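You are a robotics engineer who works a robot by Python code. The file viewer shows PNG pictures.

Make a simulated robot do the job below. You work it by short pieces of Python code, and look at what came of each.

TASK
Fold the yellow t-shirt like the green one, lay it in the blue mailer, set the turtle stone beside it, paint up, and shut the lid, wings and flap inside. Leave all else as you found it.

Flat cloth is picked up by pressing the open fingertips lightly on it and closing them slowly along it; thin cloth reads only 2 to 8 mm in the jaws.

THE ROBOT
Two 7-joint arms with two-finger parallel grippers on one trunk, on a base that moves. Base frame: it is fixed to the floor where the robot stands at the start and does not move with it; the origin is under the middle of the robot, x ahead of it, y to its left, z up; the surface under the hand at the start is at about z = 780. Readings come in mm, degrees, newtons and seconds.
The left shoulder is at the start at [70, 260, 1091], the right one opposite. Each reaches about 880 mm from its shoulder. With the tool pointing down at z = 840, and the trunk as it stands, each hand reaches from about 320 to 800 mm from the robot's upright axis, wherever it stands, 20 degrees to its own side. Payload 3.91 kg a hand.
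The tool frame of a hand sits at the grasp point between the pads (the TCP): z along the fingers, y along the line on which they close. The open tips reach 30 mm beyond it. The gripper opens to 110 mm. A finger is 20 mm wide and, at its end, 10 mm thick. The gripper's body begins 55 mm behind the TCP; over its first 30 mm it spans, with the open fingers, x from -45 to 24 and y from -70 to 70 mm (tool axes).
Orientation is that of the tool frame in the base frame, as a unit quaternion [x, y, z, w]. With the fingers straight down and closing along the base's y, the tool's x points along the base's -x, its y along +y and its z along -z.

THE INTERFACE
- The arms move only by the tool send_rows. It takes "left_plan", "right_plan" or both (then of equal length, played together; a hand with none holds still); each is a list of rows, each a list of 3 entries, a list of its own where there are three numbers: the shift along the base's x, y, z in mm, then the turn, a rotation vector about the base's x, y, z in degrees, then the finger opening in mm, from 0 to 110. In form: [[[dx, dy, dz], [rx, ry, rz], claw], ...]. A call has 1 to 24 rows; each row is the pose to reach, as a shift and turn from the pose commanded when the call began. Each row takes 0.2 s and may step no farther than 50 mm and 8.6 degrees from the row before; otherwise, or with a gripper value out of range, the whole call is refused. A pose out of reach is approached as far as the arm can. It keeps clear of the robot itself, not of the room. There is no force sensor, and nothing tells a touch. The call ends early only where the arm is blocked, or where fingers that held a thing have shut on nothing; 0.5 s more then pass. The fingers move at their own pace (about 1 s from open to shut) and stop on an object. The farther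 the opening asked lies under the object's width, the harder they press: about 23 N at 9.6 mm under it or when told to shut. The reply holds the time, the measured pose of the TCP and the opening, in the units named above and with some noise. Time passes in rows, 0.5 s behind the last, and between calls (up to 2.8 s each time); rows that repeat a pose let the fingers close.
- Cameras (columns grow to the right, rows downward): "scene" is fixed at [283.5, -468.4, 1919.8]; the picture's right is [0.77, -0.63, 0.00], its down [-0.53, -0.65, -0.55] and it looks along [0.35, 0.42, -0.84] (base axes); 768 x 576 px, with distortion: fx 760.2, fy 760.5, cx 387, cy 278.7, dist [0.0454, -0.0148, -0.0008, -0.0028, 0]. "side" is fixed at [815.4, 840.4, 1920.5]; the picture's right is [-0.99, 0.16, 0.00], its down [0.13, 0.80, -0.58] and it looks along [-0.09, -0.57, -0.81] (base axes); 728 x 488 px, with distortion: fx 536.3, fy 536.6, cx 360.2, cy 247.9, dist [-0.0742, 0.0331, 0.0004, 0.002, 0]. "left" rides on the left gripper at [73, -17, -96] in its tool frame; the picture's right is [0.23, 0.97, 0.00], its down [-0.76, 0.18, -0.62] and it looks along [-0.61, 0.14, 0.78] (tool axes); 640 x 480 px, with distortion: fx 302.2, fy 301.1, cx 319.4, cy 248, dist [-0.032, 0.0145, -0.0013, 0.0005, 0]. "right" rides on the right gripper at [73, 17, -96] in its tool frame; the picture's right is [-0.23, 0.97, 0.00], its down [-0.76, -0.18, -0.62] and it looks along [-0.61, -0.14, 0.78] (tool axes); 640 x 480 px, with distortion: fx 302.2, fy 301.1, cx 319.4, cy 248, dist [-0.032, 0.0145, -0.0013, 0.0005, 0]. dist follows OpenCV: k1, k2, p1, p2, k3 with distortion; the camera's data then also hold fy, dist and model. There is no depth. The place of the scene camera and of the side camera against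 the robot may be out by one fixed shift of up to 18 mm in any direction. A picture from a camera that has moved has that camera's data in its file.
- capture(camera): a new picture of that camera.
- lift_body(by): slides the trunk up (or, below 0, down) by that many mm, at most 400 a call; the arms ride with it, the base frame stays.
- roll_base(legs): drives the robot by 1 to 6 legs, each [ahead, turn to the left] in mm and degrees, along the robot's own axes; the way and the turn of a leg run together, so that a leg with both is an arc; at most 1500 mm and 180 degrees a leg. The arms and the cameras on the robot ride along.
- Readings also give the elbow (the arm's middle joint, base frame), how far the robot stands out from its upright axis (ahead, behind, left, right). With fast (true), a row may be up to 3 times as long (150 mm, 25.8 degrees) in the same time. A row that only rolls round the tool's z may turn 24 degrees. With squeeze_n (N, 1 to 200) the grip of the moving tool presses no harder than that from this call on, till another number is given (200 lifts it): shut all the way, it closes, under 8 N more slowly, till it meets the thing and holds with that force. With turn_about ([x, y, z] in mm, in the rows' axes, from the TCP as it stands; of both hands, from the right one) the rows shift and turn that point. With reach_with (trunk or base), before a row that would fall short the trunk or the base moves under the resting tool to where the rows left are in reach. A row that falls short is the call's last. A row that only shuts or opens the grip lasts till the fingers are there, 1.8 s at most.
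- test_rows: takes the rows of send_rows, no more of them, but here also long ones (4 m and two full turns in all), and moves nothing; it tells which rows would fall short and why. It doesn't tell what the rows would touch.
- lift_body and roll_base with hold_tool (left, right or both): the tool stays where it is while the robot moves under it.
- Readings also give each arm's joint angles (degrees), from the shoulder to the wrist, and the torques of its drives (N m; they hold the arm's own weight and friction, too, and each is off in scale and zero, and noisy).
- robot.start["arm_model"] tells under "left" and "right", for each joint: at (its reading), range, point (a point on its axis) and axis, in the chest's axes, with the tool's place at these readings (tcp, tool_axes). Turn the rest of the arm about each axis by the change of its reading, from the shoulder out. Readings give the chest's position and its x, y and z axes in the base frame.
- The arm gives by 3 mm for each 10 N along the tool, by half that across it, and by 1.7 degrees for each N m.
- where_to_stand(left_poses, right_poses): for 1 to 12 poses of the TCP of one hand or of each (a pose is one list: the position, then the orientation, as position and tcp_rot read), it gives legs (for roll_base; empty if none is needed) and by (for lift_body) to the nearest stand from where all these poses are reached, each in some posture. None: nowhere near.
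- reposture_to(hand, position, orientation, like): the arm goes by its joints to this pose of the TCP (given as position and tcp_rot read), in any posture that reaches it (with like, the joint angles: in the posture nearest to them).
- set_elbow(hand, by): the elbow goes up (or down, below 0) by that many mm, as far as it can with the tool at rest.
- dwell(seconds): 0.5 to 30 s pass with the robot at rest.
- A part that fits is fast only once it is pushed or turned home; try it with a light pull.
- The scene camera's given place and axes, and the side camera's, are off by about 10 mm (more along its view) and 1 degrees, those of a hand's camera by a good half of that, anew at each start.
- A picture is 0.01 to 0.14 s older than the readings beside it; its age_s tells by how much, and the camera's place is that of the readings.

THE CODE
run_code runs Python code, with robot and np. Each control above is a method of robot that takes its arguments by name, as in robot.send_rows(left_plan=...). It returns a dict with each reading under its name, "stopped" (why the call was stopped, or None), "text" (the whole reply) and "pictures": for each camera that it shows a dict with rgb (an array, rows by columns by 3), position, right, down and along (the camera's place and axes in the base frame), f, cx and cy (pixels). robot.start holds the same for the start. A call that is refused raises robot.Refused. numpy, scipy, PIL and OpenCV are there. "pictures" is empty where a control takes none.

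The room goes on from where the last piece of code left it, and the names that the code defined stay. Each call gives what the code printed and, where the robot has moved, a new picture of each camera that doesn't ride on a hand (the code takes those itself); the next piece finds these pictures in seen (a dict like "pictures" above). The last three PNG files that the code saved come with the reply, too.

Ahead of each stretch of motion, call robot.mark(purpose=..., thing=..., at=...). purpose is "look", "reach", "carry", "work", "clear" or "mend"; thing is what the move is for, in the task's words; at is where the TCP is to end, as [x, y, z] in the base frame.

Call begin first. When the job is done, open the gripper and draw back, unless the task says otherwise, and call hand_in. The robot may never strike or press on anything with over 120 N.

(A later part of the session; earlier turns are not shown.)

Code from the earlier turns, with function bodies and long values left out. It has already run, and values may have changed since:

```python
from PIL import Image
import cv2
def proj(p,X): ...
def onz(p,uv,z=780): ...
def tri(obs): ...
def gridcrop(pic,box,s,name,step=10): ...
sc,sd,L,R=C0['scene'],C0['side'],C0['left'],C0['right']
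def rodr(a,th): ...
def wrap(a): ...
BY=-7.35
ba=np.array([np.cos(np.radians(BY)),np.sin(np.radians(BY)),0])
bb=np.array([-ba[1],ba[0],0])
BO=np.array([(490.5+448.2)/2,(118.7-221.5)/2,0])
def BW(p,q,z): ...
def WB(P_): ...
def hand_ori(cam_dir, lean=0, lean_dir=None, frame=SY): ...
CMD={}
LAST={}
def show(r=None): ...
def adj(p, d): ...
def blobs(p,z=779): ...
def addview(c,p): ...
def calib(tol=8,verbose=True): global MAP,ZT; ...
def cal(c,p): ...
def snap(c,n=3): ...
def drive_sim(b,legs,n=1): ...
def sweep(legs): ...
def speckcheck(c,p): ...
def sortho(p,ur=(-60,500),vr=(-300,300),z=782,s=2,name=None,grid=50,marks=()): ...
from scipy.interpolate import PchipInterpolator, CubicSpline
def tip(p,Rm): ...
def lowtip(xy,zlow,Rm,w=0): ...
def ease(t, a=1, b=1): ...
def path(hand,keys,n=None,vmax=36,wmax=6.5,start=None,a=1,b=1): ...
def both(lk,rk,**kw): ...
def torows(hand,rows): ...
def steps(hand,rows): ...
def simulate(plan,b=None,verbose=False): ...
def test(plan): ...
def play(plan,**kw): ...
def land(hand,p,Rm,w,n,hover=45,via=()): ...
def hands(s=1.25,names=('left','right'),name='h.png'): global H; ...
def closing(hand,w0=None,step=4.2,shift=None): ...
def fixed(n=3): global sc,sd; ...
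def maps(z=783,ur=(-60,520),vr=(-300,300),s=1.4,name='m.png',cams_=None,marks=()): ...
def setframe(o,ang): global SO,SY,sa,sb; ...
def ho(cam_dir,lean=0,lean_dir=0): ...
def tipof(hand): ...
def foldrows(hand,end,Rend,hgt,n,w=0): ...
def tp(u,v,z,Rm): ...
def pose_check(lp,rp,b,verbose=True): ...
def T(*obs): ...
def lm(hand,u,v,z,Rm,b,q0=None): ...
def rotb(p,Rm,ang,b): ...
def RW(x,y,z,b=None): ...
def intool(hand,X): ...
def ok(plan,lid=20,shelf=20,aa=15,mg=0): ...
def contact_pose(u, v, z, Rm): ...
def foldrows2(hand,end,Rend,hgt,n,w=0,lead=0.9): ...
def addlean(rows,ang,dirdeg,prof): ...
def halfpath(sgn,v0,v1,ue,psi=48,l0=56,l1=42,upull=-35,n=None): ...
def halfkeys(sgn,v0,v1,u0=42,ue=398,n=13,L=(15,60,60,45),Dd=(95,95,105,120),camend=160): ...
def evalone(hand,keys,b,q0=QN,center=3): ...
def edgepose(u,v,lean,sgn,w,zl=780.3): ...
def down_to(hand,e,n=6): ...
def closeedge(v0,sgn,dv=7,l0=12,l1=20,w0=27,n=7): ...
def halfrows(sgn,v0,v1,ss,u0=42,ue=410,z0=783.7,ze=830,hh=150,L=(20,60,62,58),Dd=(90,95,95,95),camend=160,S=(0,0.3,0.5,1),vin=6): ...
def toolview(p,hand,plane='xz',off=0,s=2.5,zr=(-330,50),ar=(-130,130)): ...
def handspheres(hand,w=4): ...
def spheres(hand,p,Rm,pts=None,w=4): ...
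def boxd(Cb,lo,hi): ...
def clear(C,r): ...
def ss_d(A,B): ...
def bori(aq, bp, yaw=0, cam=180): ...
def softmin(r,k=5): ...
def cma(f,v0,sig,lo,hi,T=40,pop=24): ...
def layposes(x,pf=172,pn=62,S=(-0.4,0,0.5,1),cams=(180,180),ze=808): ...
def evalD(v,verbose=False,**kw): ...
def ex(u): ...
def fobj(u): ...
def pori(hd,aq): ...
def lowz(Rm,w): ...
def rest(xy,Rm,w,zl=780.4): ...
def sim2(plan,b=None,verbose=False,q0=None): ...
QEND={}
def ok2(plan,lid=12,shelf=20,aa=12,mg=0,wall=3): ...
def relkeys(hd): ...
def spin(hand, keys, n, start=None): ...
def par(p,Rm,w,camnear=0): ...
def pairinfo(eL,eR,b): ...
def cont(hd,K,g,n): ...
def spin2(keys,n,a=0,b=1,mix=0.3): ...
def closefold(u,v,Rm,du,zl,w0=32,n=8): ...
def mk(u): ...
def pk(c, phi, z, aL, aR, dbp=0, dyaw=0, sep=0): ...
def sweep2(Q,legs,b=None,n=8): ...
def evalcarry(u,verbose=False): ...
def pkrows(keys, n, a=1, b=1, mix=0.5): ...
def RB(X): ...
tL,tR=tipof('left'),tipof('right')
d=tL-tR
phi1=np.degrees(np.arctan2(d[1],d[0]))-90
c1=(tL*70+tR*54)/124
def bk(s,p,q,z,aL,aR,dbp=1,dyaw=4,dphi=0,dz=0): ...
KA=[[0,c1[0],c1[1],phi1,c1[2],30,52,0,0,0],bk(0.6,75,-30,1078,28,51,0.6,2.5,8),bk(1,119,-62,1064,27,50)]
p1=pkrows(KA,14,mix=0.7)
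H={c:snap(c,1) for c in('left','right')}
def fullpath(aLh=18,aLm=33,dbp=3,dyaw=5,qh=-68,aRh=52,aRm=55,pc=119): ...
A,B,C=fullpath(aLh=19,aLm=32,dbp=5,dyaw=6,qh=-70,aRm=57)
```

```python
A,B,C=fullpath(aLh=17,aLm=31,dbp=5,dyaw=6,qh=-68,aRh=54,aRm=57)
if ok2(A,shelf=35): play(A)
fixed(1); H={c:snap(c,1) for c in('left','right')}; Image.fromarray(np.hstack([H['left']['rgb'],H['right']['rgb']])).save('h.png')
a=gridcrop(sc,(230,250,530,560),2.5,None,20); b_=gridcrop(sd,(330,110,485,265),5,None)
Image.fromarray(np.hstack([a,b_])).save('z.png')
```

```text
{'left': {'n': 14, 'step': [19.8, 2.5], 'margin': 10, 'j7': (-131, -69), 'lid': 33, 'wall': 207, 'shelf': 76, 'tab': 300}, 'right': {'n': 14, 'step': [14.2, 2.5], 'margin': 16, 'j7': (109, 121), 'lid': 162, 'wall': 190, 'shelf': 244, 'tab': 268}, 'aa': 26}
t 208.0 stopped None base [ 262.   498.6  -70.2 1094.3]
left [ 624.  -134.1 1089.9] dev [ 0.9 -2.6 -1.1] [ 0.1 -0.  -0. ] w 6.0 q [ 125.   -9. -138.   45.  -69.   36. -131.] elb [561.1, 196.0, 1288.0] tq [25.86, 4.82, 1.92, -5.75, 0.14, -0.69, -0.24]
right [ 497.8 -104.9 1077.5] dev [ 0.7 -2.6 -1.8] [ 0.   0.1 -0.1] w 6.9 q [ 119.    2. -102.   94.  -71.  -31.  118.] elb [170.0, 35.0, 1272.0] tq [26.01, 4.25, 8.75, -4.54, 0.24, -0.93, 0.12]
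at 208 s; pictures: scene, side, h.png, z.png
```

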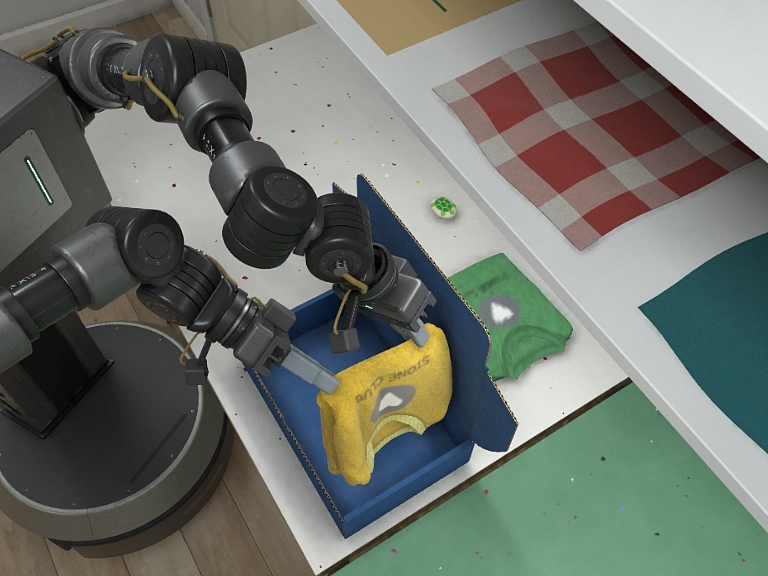

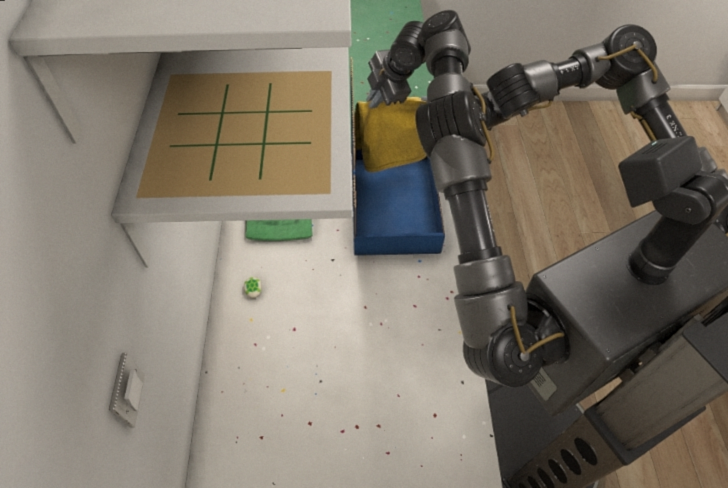

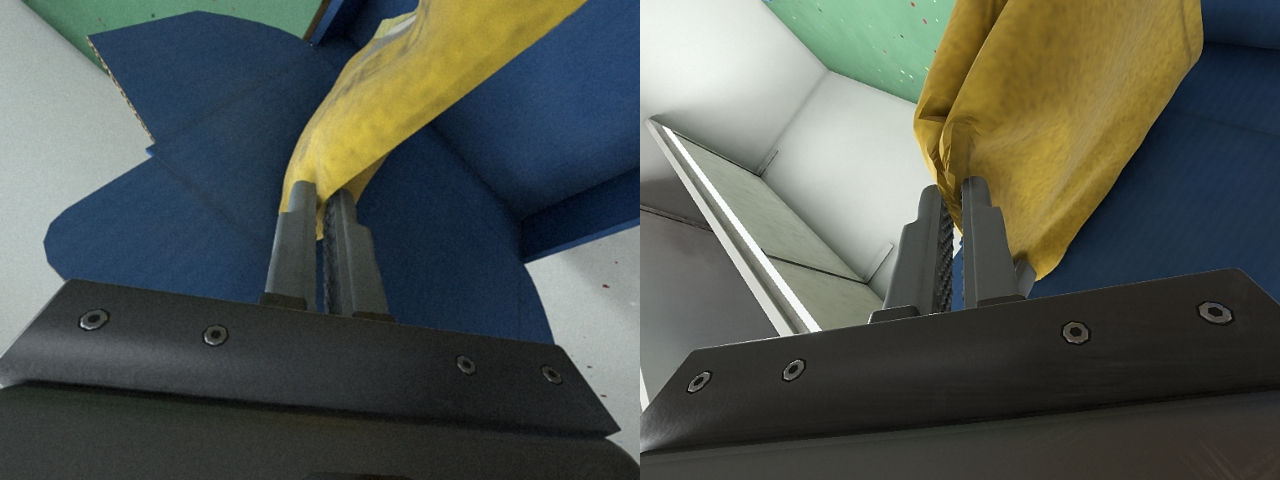

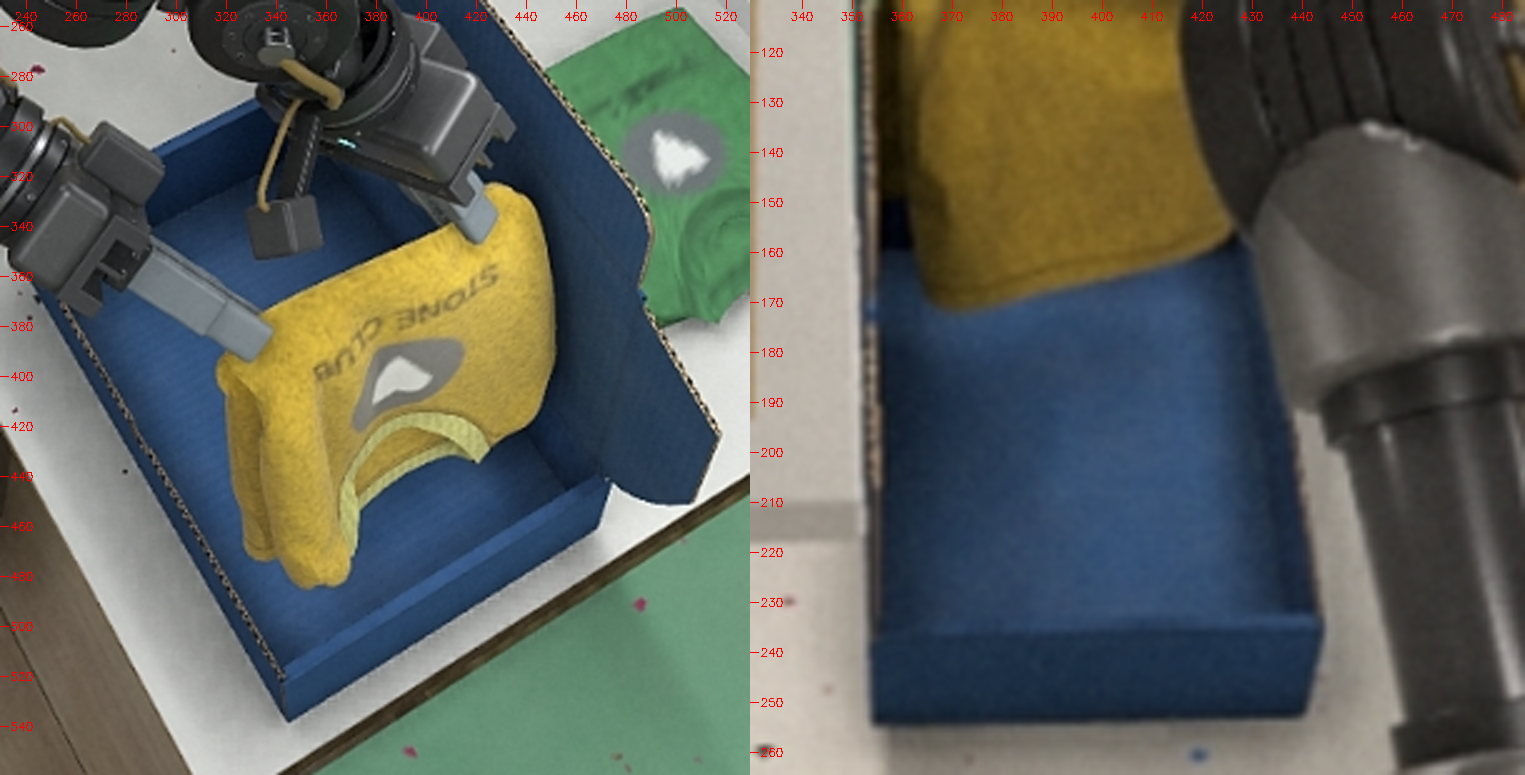

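```python
for hd in('left','right'): CMD[hd][0]=np.array(LAST[hd+'_position'],float)
print(WB(tipof('left')),WB(tipof('right')))
for z in(870,885,900): print(z,'R sh',WB(onz(sc,(358,484),z)[0]).round(0),'R hem',WB(onz(sc,(333,473),z)[0]).round(0),'L collar',WB(onz(sc,(421,434),z)[0]).round(0),'L hem',WB(onz(sd,(370,172),z)[0]).round(0))
X,e=tri(((sc,(333,473)),(sd,(427,156)))); print(WB(X),e)
```

```text
[ 174.2  -70.5 1062.9] [  50.1  -70.4 1062.2]
870 R sh [  44. -135.  870.] R hem [  22. -103.  870.] L collar [ 159. -120.  870.] L hem [173. -27. 870.]
885 R sh [  41. -139.  885.] R hem [  20. -108.  885.] L collar [ 155. -125.  885.] L hem [174. -13. 885.]
900 R sh [  39. -144.  900.] R hem [  18. -113.  900.] L collar [ 151. -129.  900.] L hem [175.   1. 900.]
[ 19.7 -97.  855.5] [4.6 4.6]
at 208 s; pictures: none, as the robot has not moved
```

```python
fixed(3); H={c:snap(c,1) for c in('left','right')}; Image.fromarray(np.hstack([H['left']['rgb'],H['right']['rgb']])).save('h.png')
a=gridcrop(sc,(230,250,530,560),2.5,None,20); b_=gridcrop(sd,(330,70,485,225),5,None)
Image.fromarray(np.hstack([a,b_])).save('z.png')
for aLm,q in((45,-150),(45,-165),(52,-165),(52,-175)):
    P_=pk(BW(119,q,0)[:2],BY-90,990,aLm,60,5,6); print(aLm,q,sim2({k:[v] for k,v in P_.items()}),QEND['left'].round(0))
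```

```text
45 -150 {'left': {'n': 1, 'step': [104.9, 28.0], 'margin': 26, 'j7': (-112, -112), 'lid': 29, 'wall': 125, 'shelf': 22, 'tab': 215}, 'right': {'n': 1, 'step': [107.9, 6.0], 'margin': 29, 'j7': (100, 100), 'lid': 162, 'wall': 106, 'shelf': 289, 'tab': 184}, 'aa': 25} [ 114.    4. -121.   66.  -51.  -10. -113.]
45 -165 {'left': {'n': 1, 'step': [115.1, 28.0], 'margin': 24, 'j7': (-114, -114), 'lid': 29, 'wall': 124, 'shelf': 37, 'tab': 215}, 'right': {'n': 1, 'step': [119.2, 6.0], 'margin': 30, 'j7': (96, 96), 'lid': 162, 'wall': 106, 'shelf': 293, 'tab': 184}, 'aa': 25} [ 113.    2. -121.   61.  -50.   -8. -115.]
52 -165 {'left': {'n': 1, 'step': [115.3, 35.0], 'margin': 26, 'j7': (-111, -111), 'lid': 29, 'wall': 123, 'shelf': 22, 'tab': 202}, 'right': {'n': 1, 'step': [119.2, 6.0], 'margin': 30, 'j7': (96, 96), 'lid': 162, 'wall': 106, 'shelf': 293, 'tab': 184}, 'aa': 15} [ 112.    6. -121.   69.  -46.  -18. -111.]
52 -175 {'left': {'n': 1, 'step': [122.5, 35.0], 'margin': 26, 'j7': (-112, -112), 'lid': 29, 'wall': 123, 'shelf': 31, 'tab': 202}, 'right': {'n': 1, 'step': [127.2, 6.0], 'margin': 30, 'j7': (94, 94), 'lid': 162, 'wall': 106, 'shelf': 295, 'tab': 184}, 'aa': 15} [ 112.    4. -121.   65.  -45.  -16. -113.]
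at 209 s; pictures: h.png, z.png
```

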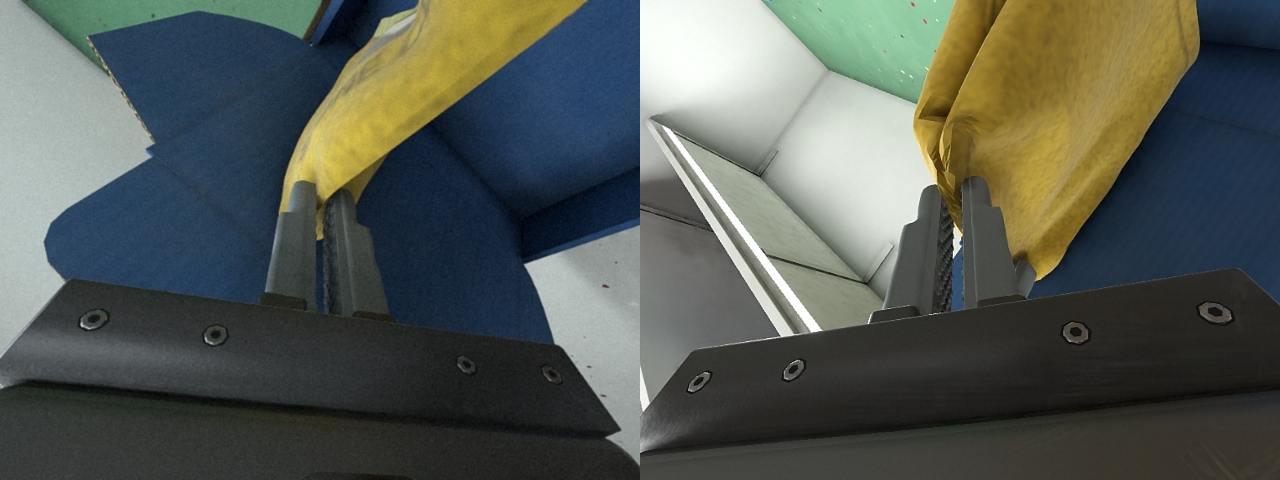

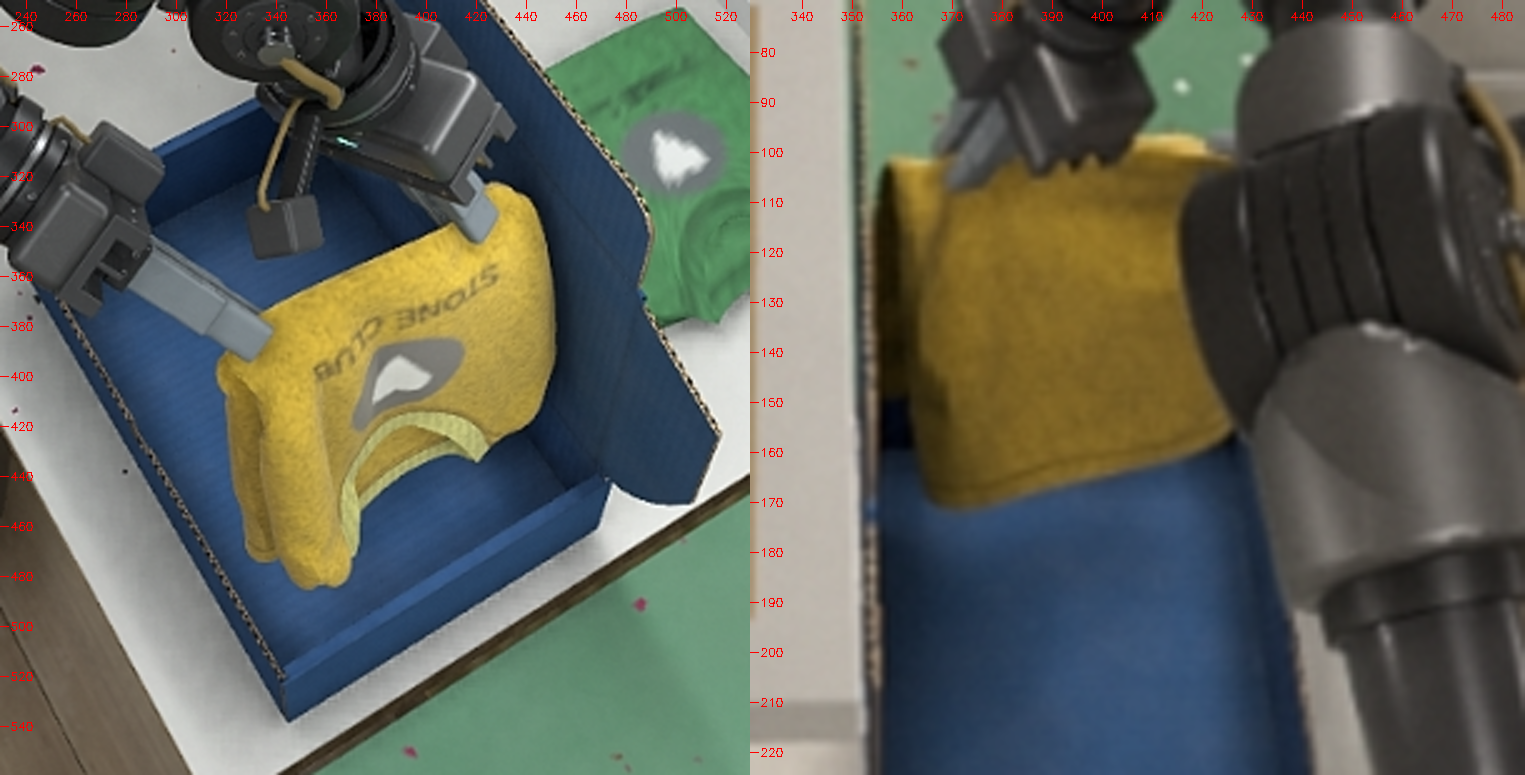

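```python
KB=[bk(0,120.1,-70.4,1062.6,17,54,5,6),bk(0.4,120,-79,1018,21,56,5,6),bk(0.7,120,-116,999,31,58,5,6),bk(1,120,-160,993,41,59,5,6)]
B=pkrows(KB,12,mix=0.6)
if ok2(B,shelf=28): play(B)
fixed(2); H={c:snap(c,1) for c in('left','right')}; Image.fromarray(np.hstack([H['left']['rgb'],H['right']['rgb']])).save('h.png')
a=gridcrop(sc,(230,250,530,560),2.5,None,20); b_=gridcrop(sd,(330,70,485,225),5,None)
Image.fromarray(np.hstack([a,b_])).save('z.png')
```

```text
{'left': {'n': 12, 'step': [15.6, 4.0], 'margin': 11, 'j7': (-130, -120), 'lid': 28, 'wall': 128, 'shelf': 36, 'tab': 225}, 'right': {'n': 12, 'step': [16.7, 0.8], 'margin': 15, 'j7': (97, 121), 'lid': 161, 'wall': 111, 'shelf': 248, 'tab': 189}, 'aa': 27}
t 211.4 stopped None base [ 262.2  498.7  -70.2 1093.9]
left [ 614.1 -212.6 1013.7] dev [ 0.5  0.1 -0.6] [ 0.3  0.1 -0. ] w 6.0 q [ 114.   -0. -124.   57.  -52.   -1. -116.] elb [623.0, 181.0, 1234.0] tq [27.77, 3.01, 4.97, -4.75, 0.65, -0.93, -0.23]
right [ 486.7 -192.7 1007. ] dev [ 0.3 -0.2  0.6] [ 0.4 -0.1  0. ] w 6.9 q [ 110.    6. -111.   85.  -52.  -39.  100.] elb [151.0, 1.0, 1212.0] tq [29.12, 2.89, 9.31, -3.39, 0.68, -0.91, 0.12]
at 212 s; pictures: scene, side, h.png, z.png
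```

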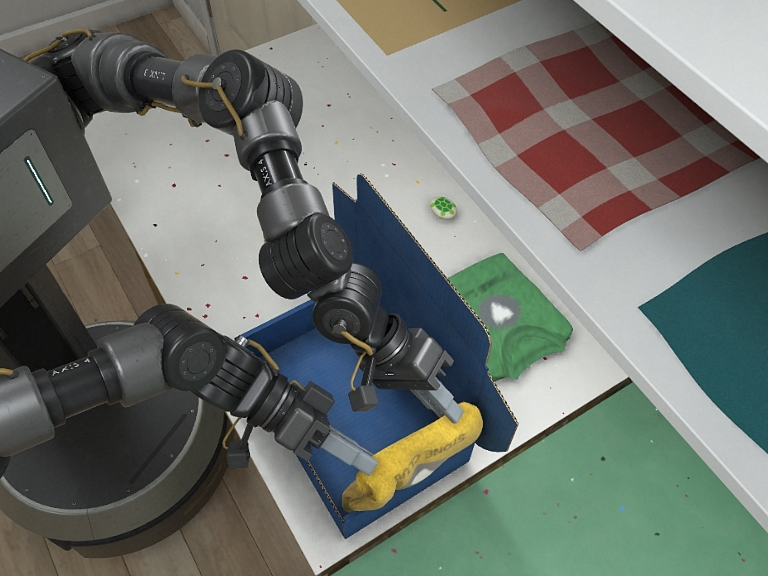

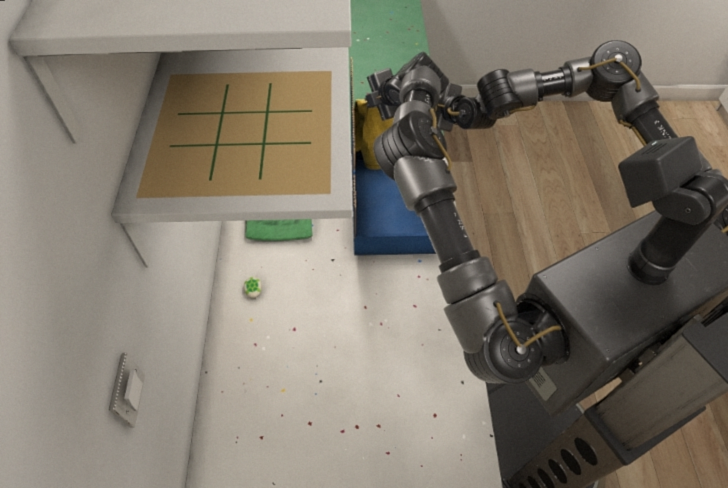

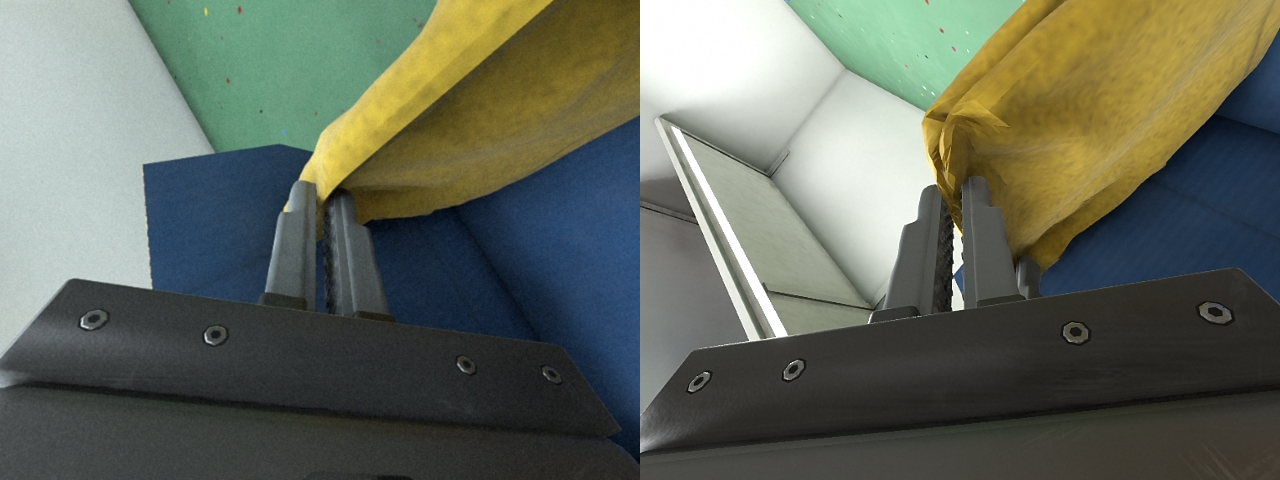

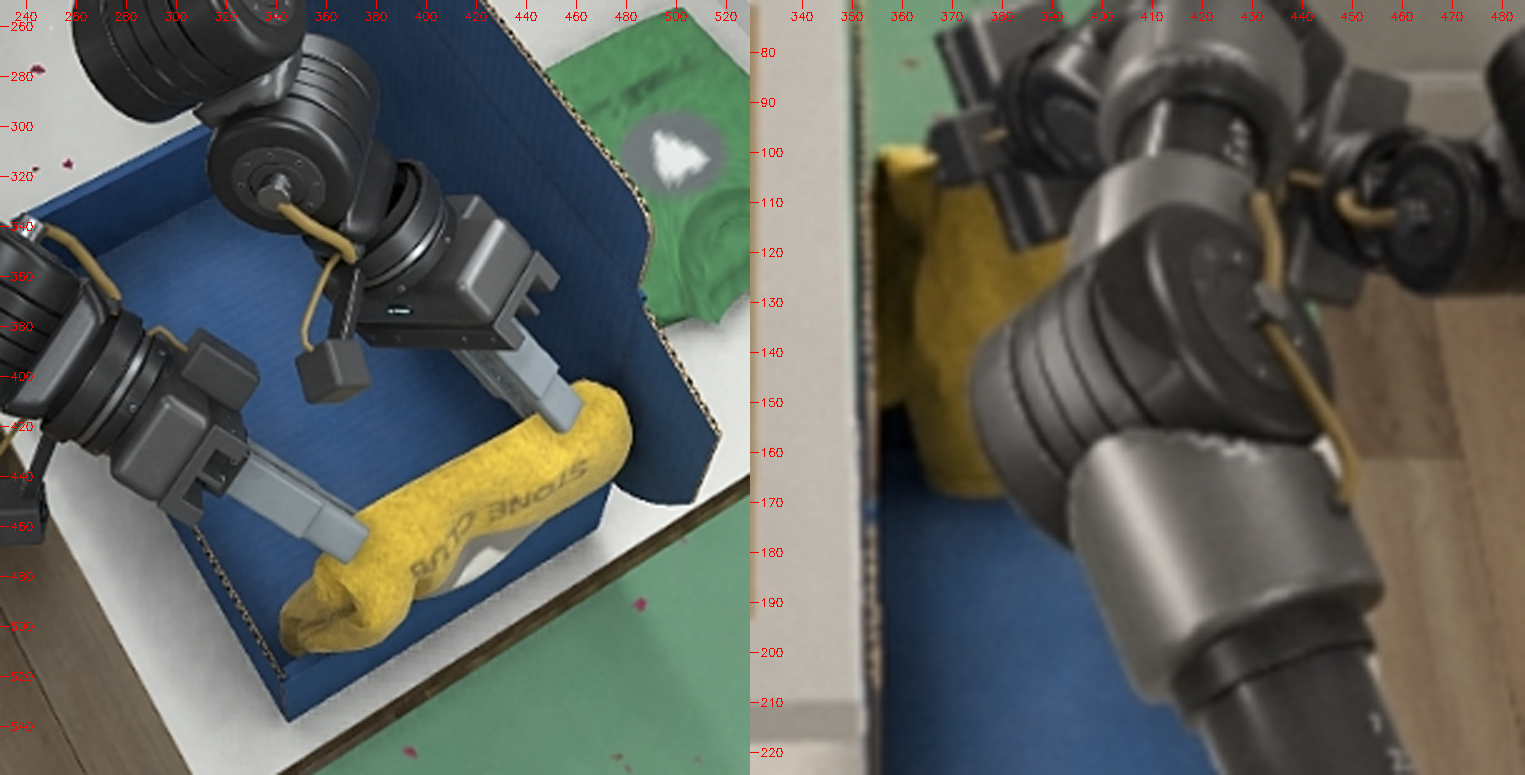

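```python
PTS=[(0,-160,993,41,59),(0.07,-155,983,39,58),(0.2,-120,978,30,56),(0.33,-86,966,21,52),(0.46,-55,946,14,46),(0.62,-15,910,8,37),(0.8,25,864,2,26),(0.92,48,833,-2,18),(1,61,814,-3,14)]
KC=[bk(s,120,q,z,aL,aR,5-4*s**2,6-2*s) for s,q,z,aL,aR in PTS]
C=pkrows(KC,22,mix=0.35)
if ok2(C,shelf=28): play(C)
fixed(2); H={c:snap(c,1) for c in('left','right')}; Image.fromarray(np.hstack([H['left']['rgb'],H['right']['rgb']])).save('h.png')
a=gridcrop(sc,(230,250,530,560),2.5,None,20); b_=gridcrop(sd,(330,110,485,265),5,None)
Image.fromarray(np.hstack([a,b_])).save('z.png')
```

```text
{'left': {'n': 22, 'step': [17.5, 3.5], 'margin': 12, 'j7': (-127, -118), 'lid': 21, 'wall': 35, 'shelf': 34, 'tab': 107}, 'right': {'n': 22, 'step': [16.9, 3.1], 'margin': 17, 'j7': (98, 133), 'lid': 161, 'wall': 10, 'shelf': 275, 'tab': 89}, 'aa': 27}
t 216.8 stopped None base [ 262.4  498.5  -70.2 1094.9]
left [641.6 -13.7 842.4] dev [ 0.3 -0.1 -0.4] [-0.  -0.1 -0.1] w 5.7 q [ 108.    5. -128.   77.  -71.   16. -120.] elb [663.0, 179.0, 1194.0] tq [25.45, 1.27, 5.29, -2.91, -0.48, -0.18, -0.32]
right [515.7  11.2 840.3] dev [1.2 0.3 0.1] [-0.  -0.1  0.2] w 6.4 q [ 94.   1. -99.  95. -64. -21. 130.] elb [192.0, -3.0, 1116.0] tq [25.96, 1.39, 10.1, -0.24, 0.68, -0.32, 0.13]
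at 217 s; pictures: scene, side, h.png, z.png
```

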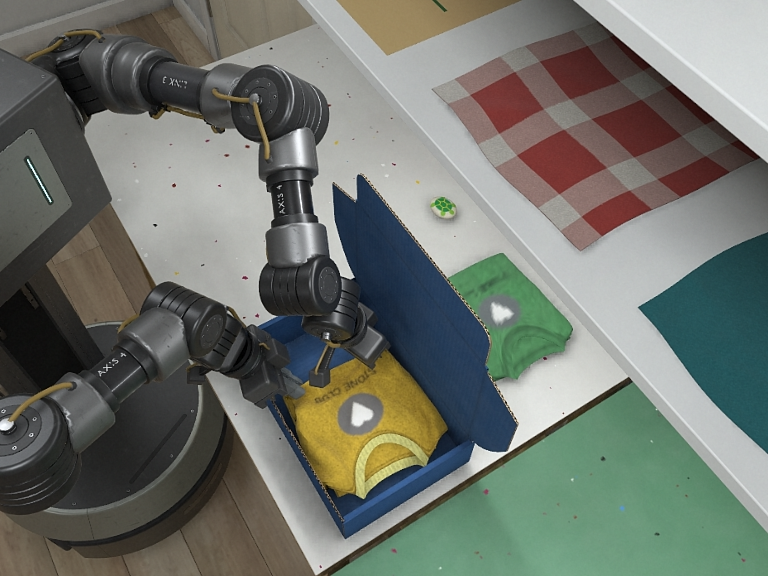

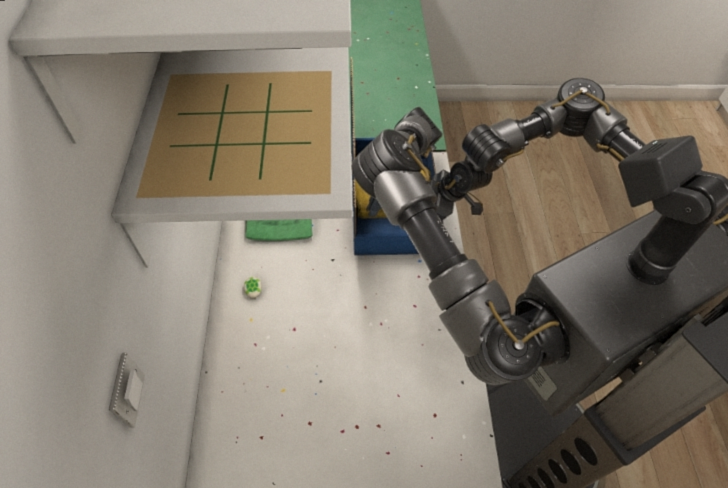

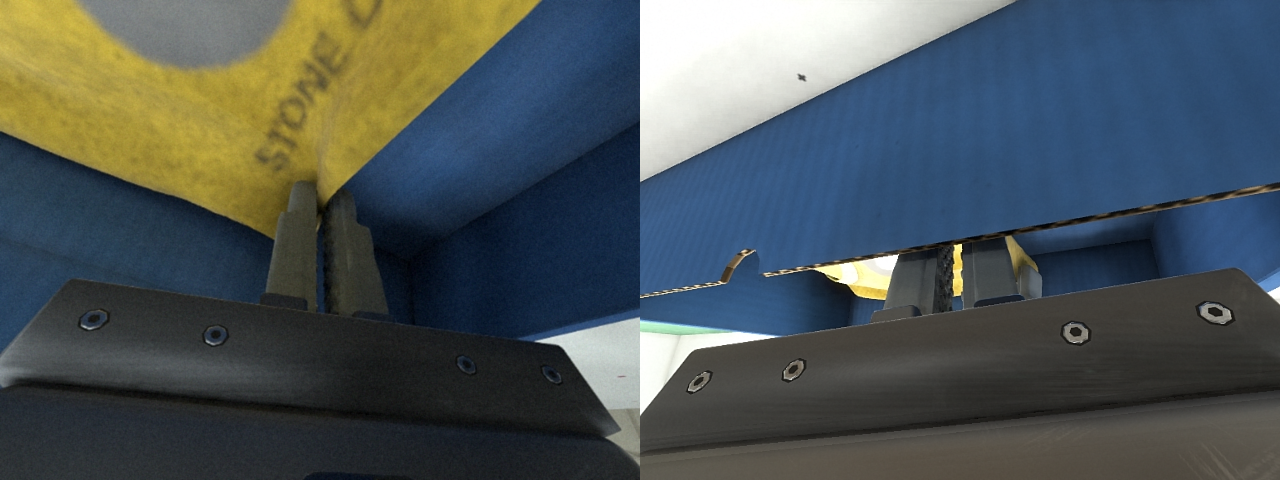

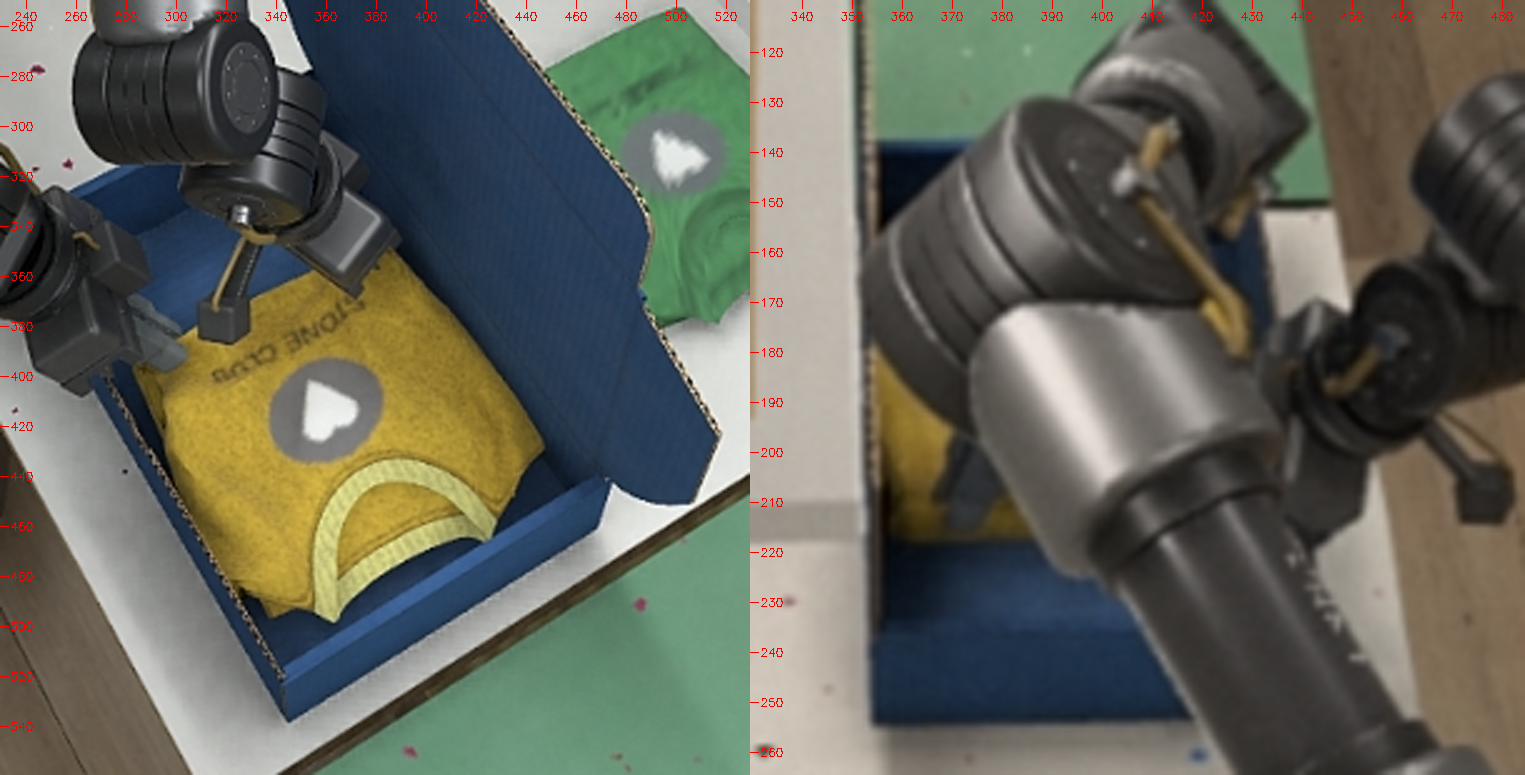

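```python
def bortho(p,z=800,pr=(-30,250),qr=(-200,200),s=2,grid=50,gain=1.0):
    ps=np.arange(pr[1],pr[0],-1/s); qs=np.arange(qr[1],qr[0],-1/s); Q_,P_=np.meshgrid(qs,ps)
    X=BO+P_.ravel()[:,None]*ba+Q_.ravel()[:,None]*bb+np.array([0,0,z]); uv=proj(p,X).astype(np.float32)
    im=np.ascontiguousarray(cv2.remap(p['rgb'],uv[:,0].reshape(P_.shape),uv[:,1].reshape(P_.shape),cv2.INTER_CUBIC)); im=(255*(im/255.)**gain).astype(np.uint8); ov=im.copy()
    f=lambda p_,q_:(int(round((qr[1]-q_)*s)),int(round((pr[1]-p_)*s)))
    for a in range(int(np.ceil(pr[0]/grid))*grid,pr[1]+1,grid): cv2.line(ov,f(a,qr[1]),f(a,qr[0]),(255,0,0),1); 
    for a in range(int(np.ceil(qr[0]/grid))*grid,qr[1]+1,grid): cv2.line(ov,f(pr[1],a),f(pr[0],a),(255,0,0),1)
    im=cv2.addWeighted(im,0.8,ov,0.2,0)
    for a in range(int(np.ceil(pr[0]/grid))*grid,pr[1]+1,grid): cv2.putText(im,str(a),(2,f(a,0)[1]-2),0,0.4,(255,0,0),1)
    for a in range(int(np.ceil(qr[0]/grid))*grid,qr[1]+1,grid): cv2.putText(im,str(a),(f(0,a)[0]+2,12),0,0.4,(255,0,0),1)
    cv2.rectangle(im,f(217.5,159),f(3.5,-159),(255,255,255),1)
    return im
fixed(4)
Image.fromarray(np.vstack([np.hstack([bortho(sc,z,gain=.75) for z in(795,812)]),np.hstack([bortho(sc,858,gain=.75),bortho(sd,805,gain=.75)])])).save('z.png')
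```

```text
at 217 s; pictures: z.png
```

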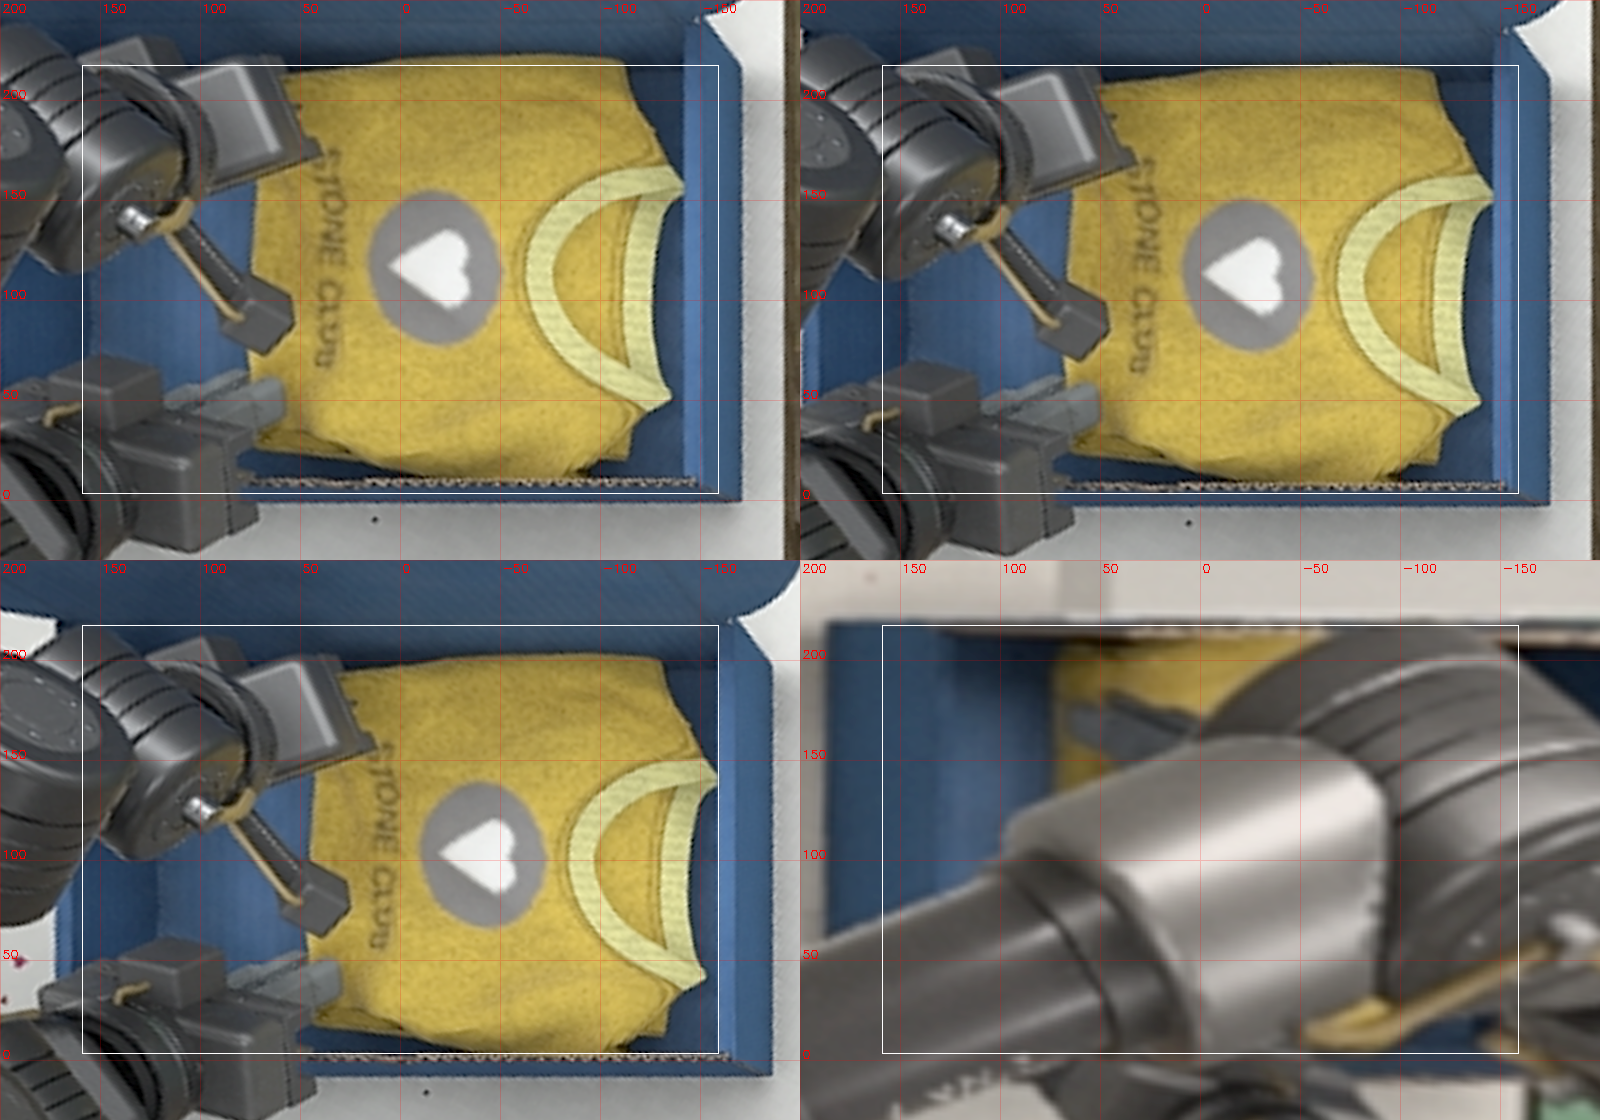

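```python
Image.fromarray(np.hstack([bortho(p,z,pr=(420,520),qr=(210,310),s=4,grid=10) for z in(790,) for p in(sc,sd)]+[bortho(p,z,pr=(420,520),qr=(210,310),s=4,grid=10) for z in(800,) for p in(sc,sd)])).save('z.png')
```

```text
at 217 s; pictures: z.png
```

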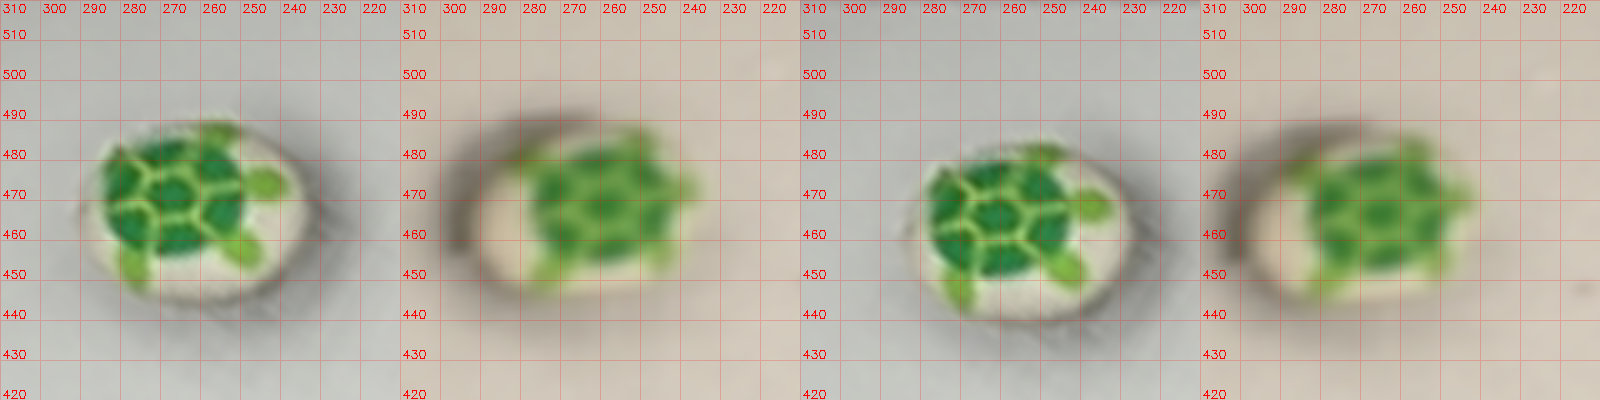

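```python
def bo(cam,lp=0,lq=0): return hand_ori(cam,np.hypot(lp,lq),np.degrees(np.arctan2(lq,lp)),frame=BY)
def bpar(p,Rm,w,camnear=0):
    t=p+30*Rm[:,2]; b_=-Rm[:,2]; ln=np.degrees(np.arccos(np.clip(b_[2],-1,1))); d=np.degrees(np.arctan2(b_[1],b_[0]))-BY
    a=np.radians(BY+d); R0_=rodr([-np.sin(a),np.cos(a),0],np.radians(-ln))@Rm; cam=np.degrees(np.arctan2(R0_[1,0],R0_[0,0]))-BY; cam=camnear+wrap(cam-camnear)
    return [*WB(t),cam,ln*np.cos(np.radians(d)),ln*np.sin(np.radians(d)),w]
def brow(p,q,z,cam,lp,lq,w): Rm=bo(cam,lp,lq); return (tip(BW(p,q,z),Rm),Rm,float(w))
def bspin(keys,n,a=1,b=1,mix=0.4):
    K=np.array(keys,float); f=PchipInterpolator(K[:,0],K[:,1:]); t=np.arange(1,n+1)/n; s=(1-mix)*t+mix*ease(t,a,b); s[-1]=1
    return [brow(*x) for x in f(s)]
a0=bpar(*CMD['left'],-160); b0=bpar(*CMD['right'],-190); print(np.round([a0,b0]))
def withw(x,w): y=list(x); y[6]=w; return y
relL=[brow(*withw(a0,15)),brow(a0[0]-0.5,a0[1]+1,a0[2]+2,*a0[3:6],24)]; relR=[brow(*withw(b0,15)),brow(b0[0]-1,b0[1]+1,b0[2]+2,*b0[3:6],24)]
a1=bpar(*relL[-1],-160); b1=bpar(*relR[-1],-190)
KL=[[0,*a1],[0.14,163,68,858,a1[3],-16,-2,26],[0.36,140,175,915,-145,-14,8,45],[0.56,190,325,925,-125,-10,12,60],[0.78,345,345,905,-105,-5,10,66],[1,462,278,862,-82,0,3,66]]
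KR=[[0,*b1],[0.14,29,71,858,b1[3],b1[4],b1[5],26],[0.36,20,55,905,-175,-22,12,36],[0.56,22,10,920,-150,-16,10,44],[0.78,30,-30,915,-120,-9,5,50],[1,38,-50,895,-92,-3,0,50]]
n=22
p1=dict(left=relL+bspin(KL,n),right=relR+bspin(KR,n)); print(sim2(p1)); print(QEND)
```

```text
[[ 174.   61.  814. -161.  -16.   -3.    0.]
 [  50.   61.  814. -192.  -26.   13.    0.]]
{'left': {'n': 24, 'step': [51.8, 6.2], 'margin': -17, 'j7': (-119, -63), 'lid': 21, 'wall': 32, 'shelf': -78, 'tab': 107}, 'right': {'n': 24, 'step': [15.2, 7.6], 'margin': 4, 'j7': (8, 139), 'lid': 114, 'wall': 7, 'shelf': 189, 'tab': 89}, 'aa': 5}
{'left': array([ 117.8,   52.7, -131.4,   73.4,  -73.6,   21.5,  -90.9]), 'right': array([ 111. ,  -18.9, -138.2,   42.4,  -58.2,   52.8,    8.8])}
at 217 s; pictures: none, as the robot has not moved
```

```python
_=sim2({k:v[1::2] for k,v in p1.items()},verbose=True)
```

```text
left [641. -13. 845.] [ 109.    5. -129.   78.  -71.   16. -119.] 0.0 [22. 32. 43.] [ 662.  180. 1198.]
left [637. -10. 865.] [ 111.    5. -129.   80.  -71.   18. -118.] 0.0 [27. 37. 31.] [ 660.  185. 1215.]
left [631.  -4. 888.] [ 115.    5. -129.   83.  -70.   19. -116.] 0.0 [33. 44. 16.] [ 660.  193. 1236.]
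left [624.  30. 917.] [ 120.   11. -126.   98.  -69.   15. -103.] 0.0 [ 44.  43. -23.] [ 687.  222. 1269.]
left [623.  96. 941.] [ 127.   20. -122.  119.  -68.    9.  -82.] 0.0 [ 45.  49. -68.] [ 729.  270. 1299.]
left [646. 180. 950.] [ 133.   31. -122.  138.  -68.    5.  -64.] 0.0 [ 24.  88. -78.] [ 780.  334. 1312.]
left [693. 253. 954.] [ 150.   39. -146.  143.  -53.    6.  -65.] 18.0 [ 59. 150. -35.] [ 803.  434. 1345.]
left [761. 258. 948.] [ 146.   59. -137.  140.  -71.    6.  -70.] 0.0 [ 41. 174.  31.] [ 873.  498. 1258.]
left [843. 254. 936.] [ 142.   68. -135.  123.  -77.    8.  -84.] 0.0 [ 88. 198.  42.] [ 893.  529. 1208.]
left [897. 236. 923.] [ 135.   67. -134.  107.  -77.   11.  -89.] 0.0 [141. 208.  53.] [ 896.  513. 1198.]
left [937. 202. 907.] [ 126.   61. -133.   90.  -74.   15.  -90.] 0.0 [154. 212.  66.] [ 891.  462. 1200.]
left [963. 167. 892.] [ 118.   53. -132.   74.  -73.   22.  -91.] 0.0 [175. 213.  37.] [ 878.  403. 1194.]
right [514.  12. 842.] [  95.    1. -101.   95.  -63.  -20.  131.] 0.0 [164.  10. 305.] [ 193.   -2. 1124.]
right [503.  19. 863.] [  99.    2. -101.  100.  -64.  -19.  135.] 0.0 [171.  10. 302.] [ 187.   -2. 1148.]
right [495.  23. 885.] [ 103.    3. -102.  103.  -63.  -16.  138.] 0.0 [180.  11. 300.] [ 180.   -0. 1173.]
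right [489.  20. 909.] [ 107.    3. -102.  103.  -63.  -11.  135.] 0.0 [186.  25. 292.] [ 176.    6. 1201.]
right [486.  10. 929.] [ 111.    3. -104.  100.  -62.   -4.  124.] 0.0 [190.  39. 279.] [ 175.   14. 1226.]
right [485.  -9. 942.] [ 114.    2. -107.   95.  -61.    3.  108.] 0.0 [182.  48. 265.] [ 177.   22. 1242.]
right [485. -37. 948.] [ 116.    0. -111.   87.  -60.   11.   88.] 0.0 [170.  53. 249.] [ 185.   29. 1250.]
right [487. -60. 948.] [ 116.   -3. -115.   77.  -60.   19.   68.] 0.0 [150.  52. 232.] [ 202.   37. 1249.]
right [490. -79. 945.] [ 116.   -7. -120.   67.  -60.   29.   48.] 0.0 [134.  51. 214.] [ 225.   47. 1242.]
right [494. -92. 940.] [ 115.  -11. -125.   58.  -60.   37.   32.] 0.0 [123.  47. 201.] [ 249.   57. 1231.]
right [ 497. -101.  933.] [ 113.  -15. -132.   49.  -59.   45.   18.] 0.1 [117.  41. 193.] [ 271.   67. 1215.]
right [ 499. -106.  925.] [ 111.  -19. -139.   43.  -57.   53.   10.] 0.1 [114.  35. 191.] [ 288.   76. 1201.]
[ 28.  34.  33.  11.  16.  99. 208. 282. 360. 389. 387. 378.]
at 217 s; pictures: none, as the robot has not moved
```

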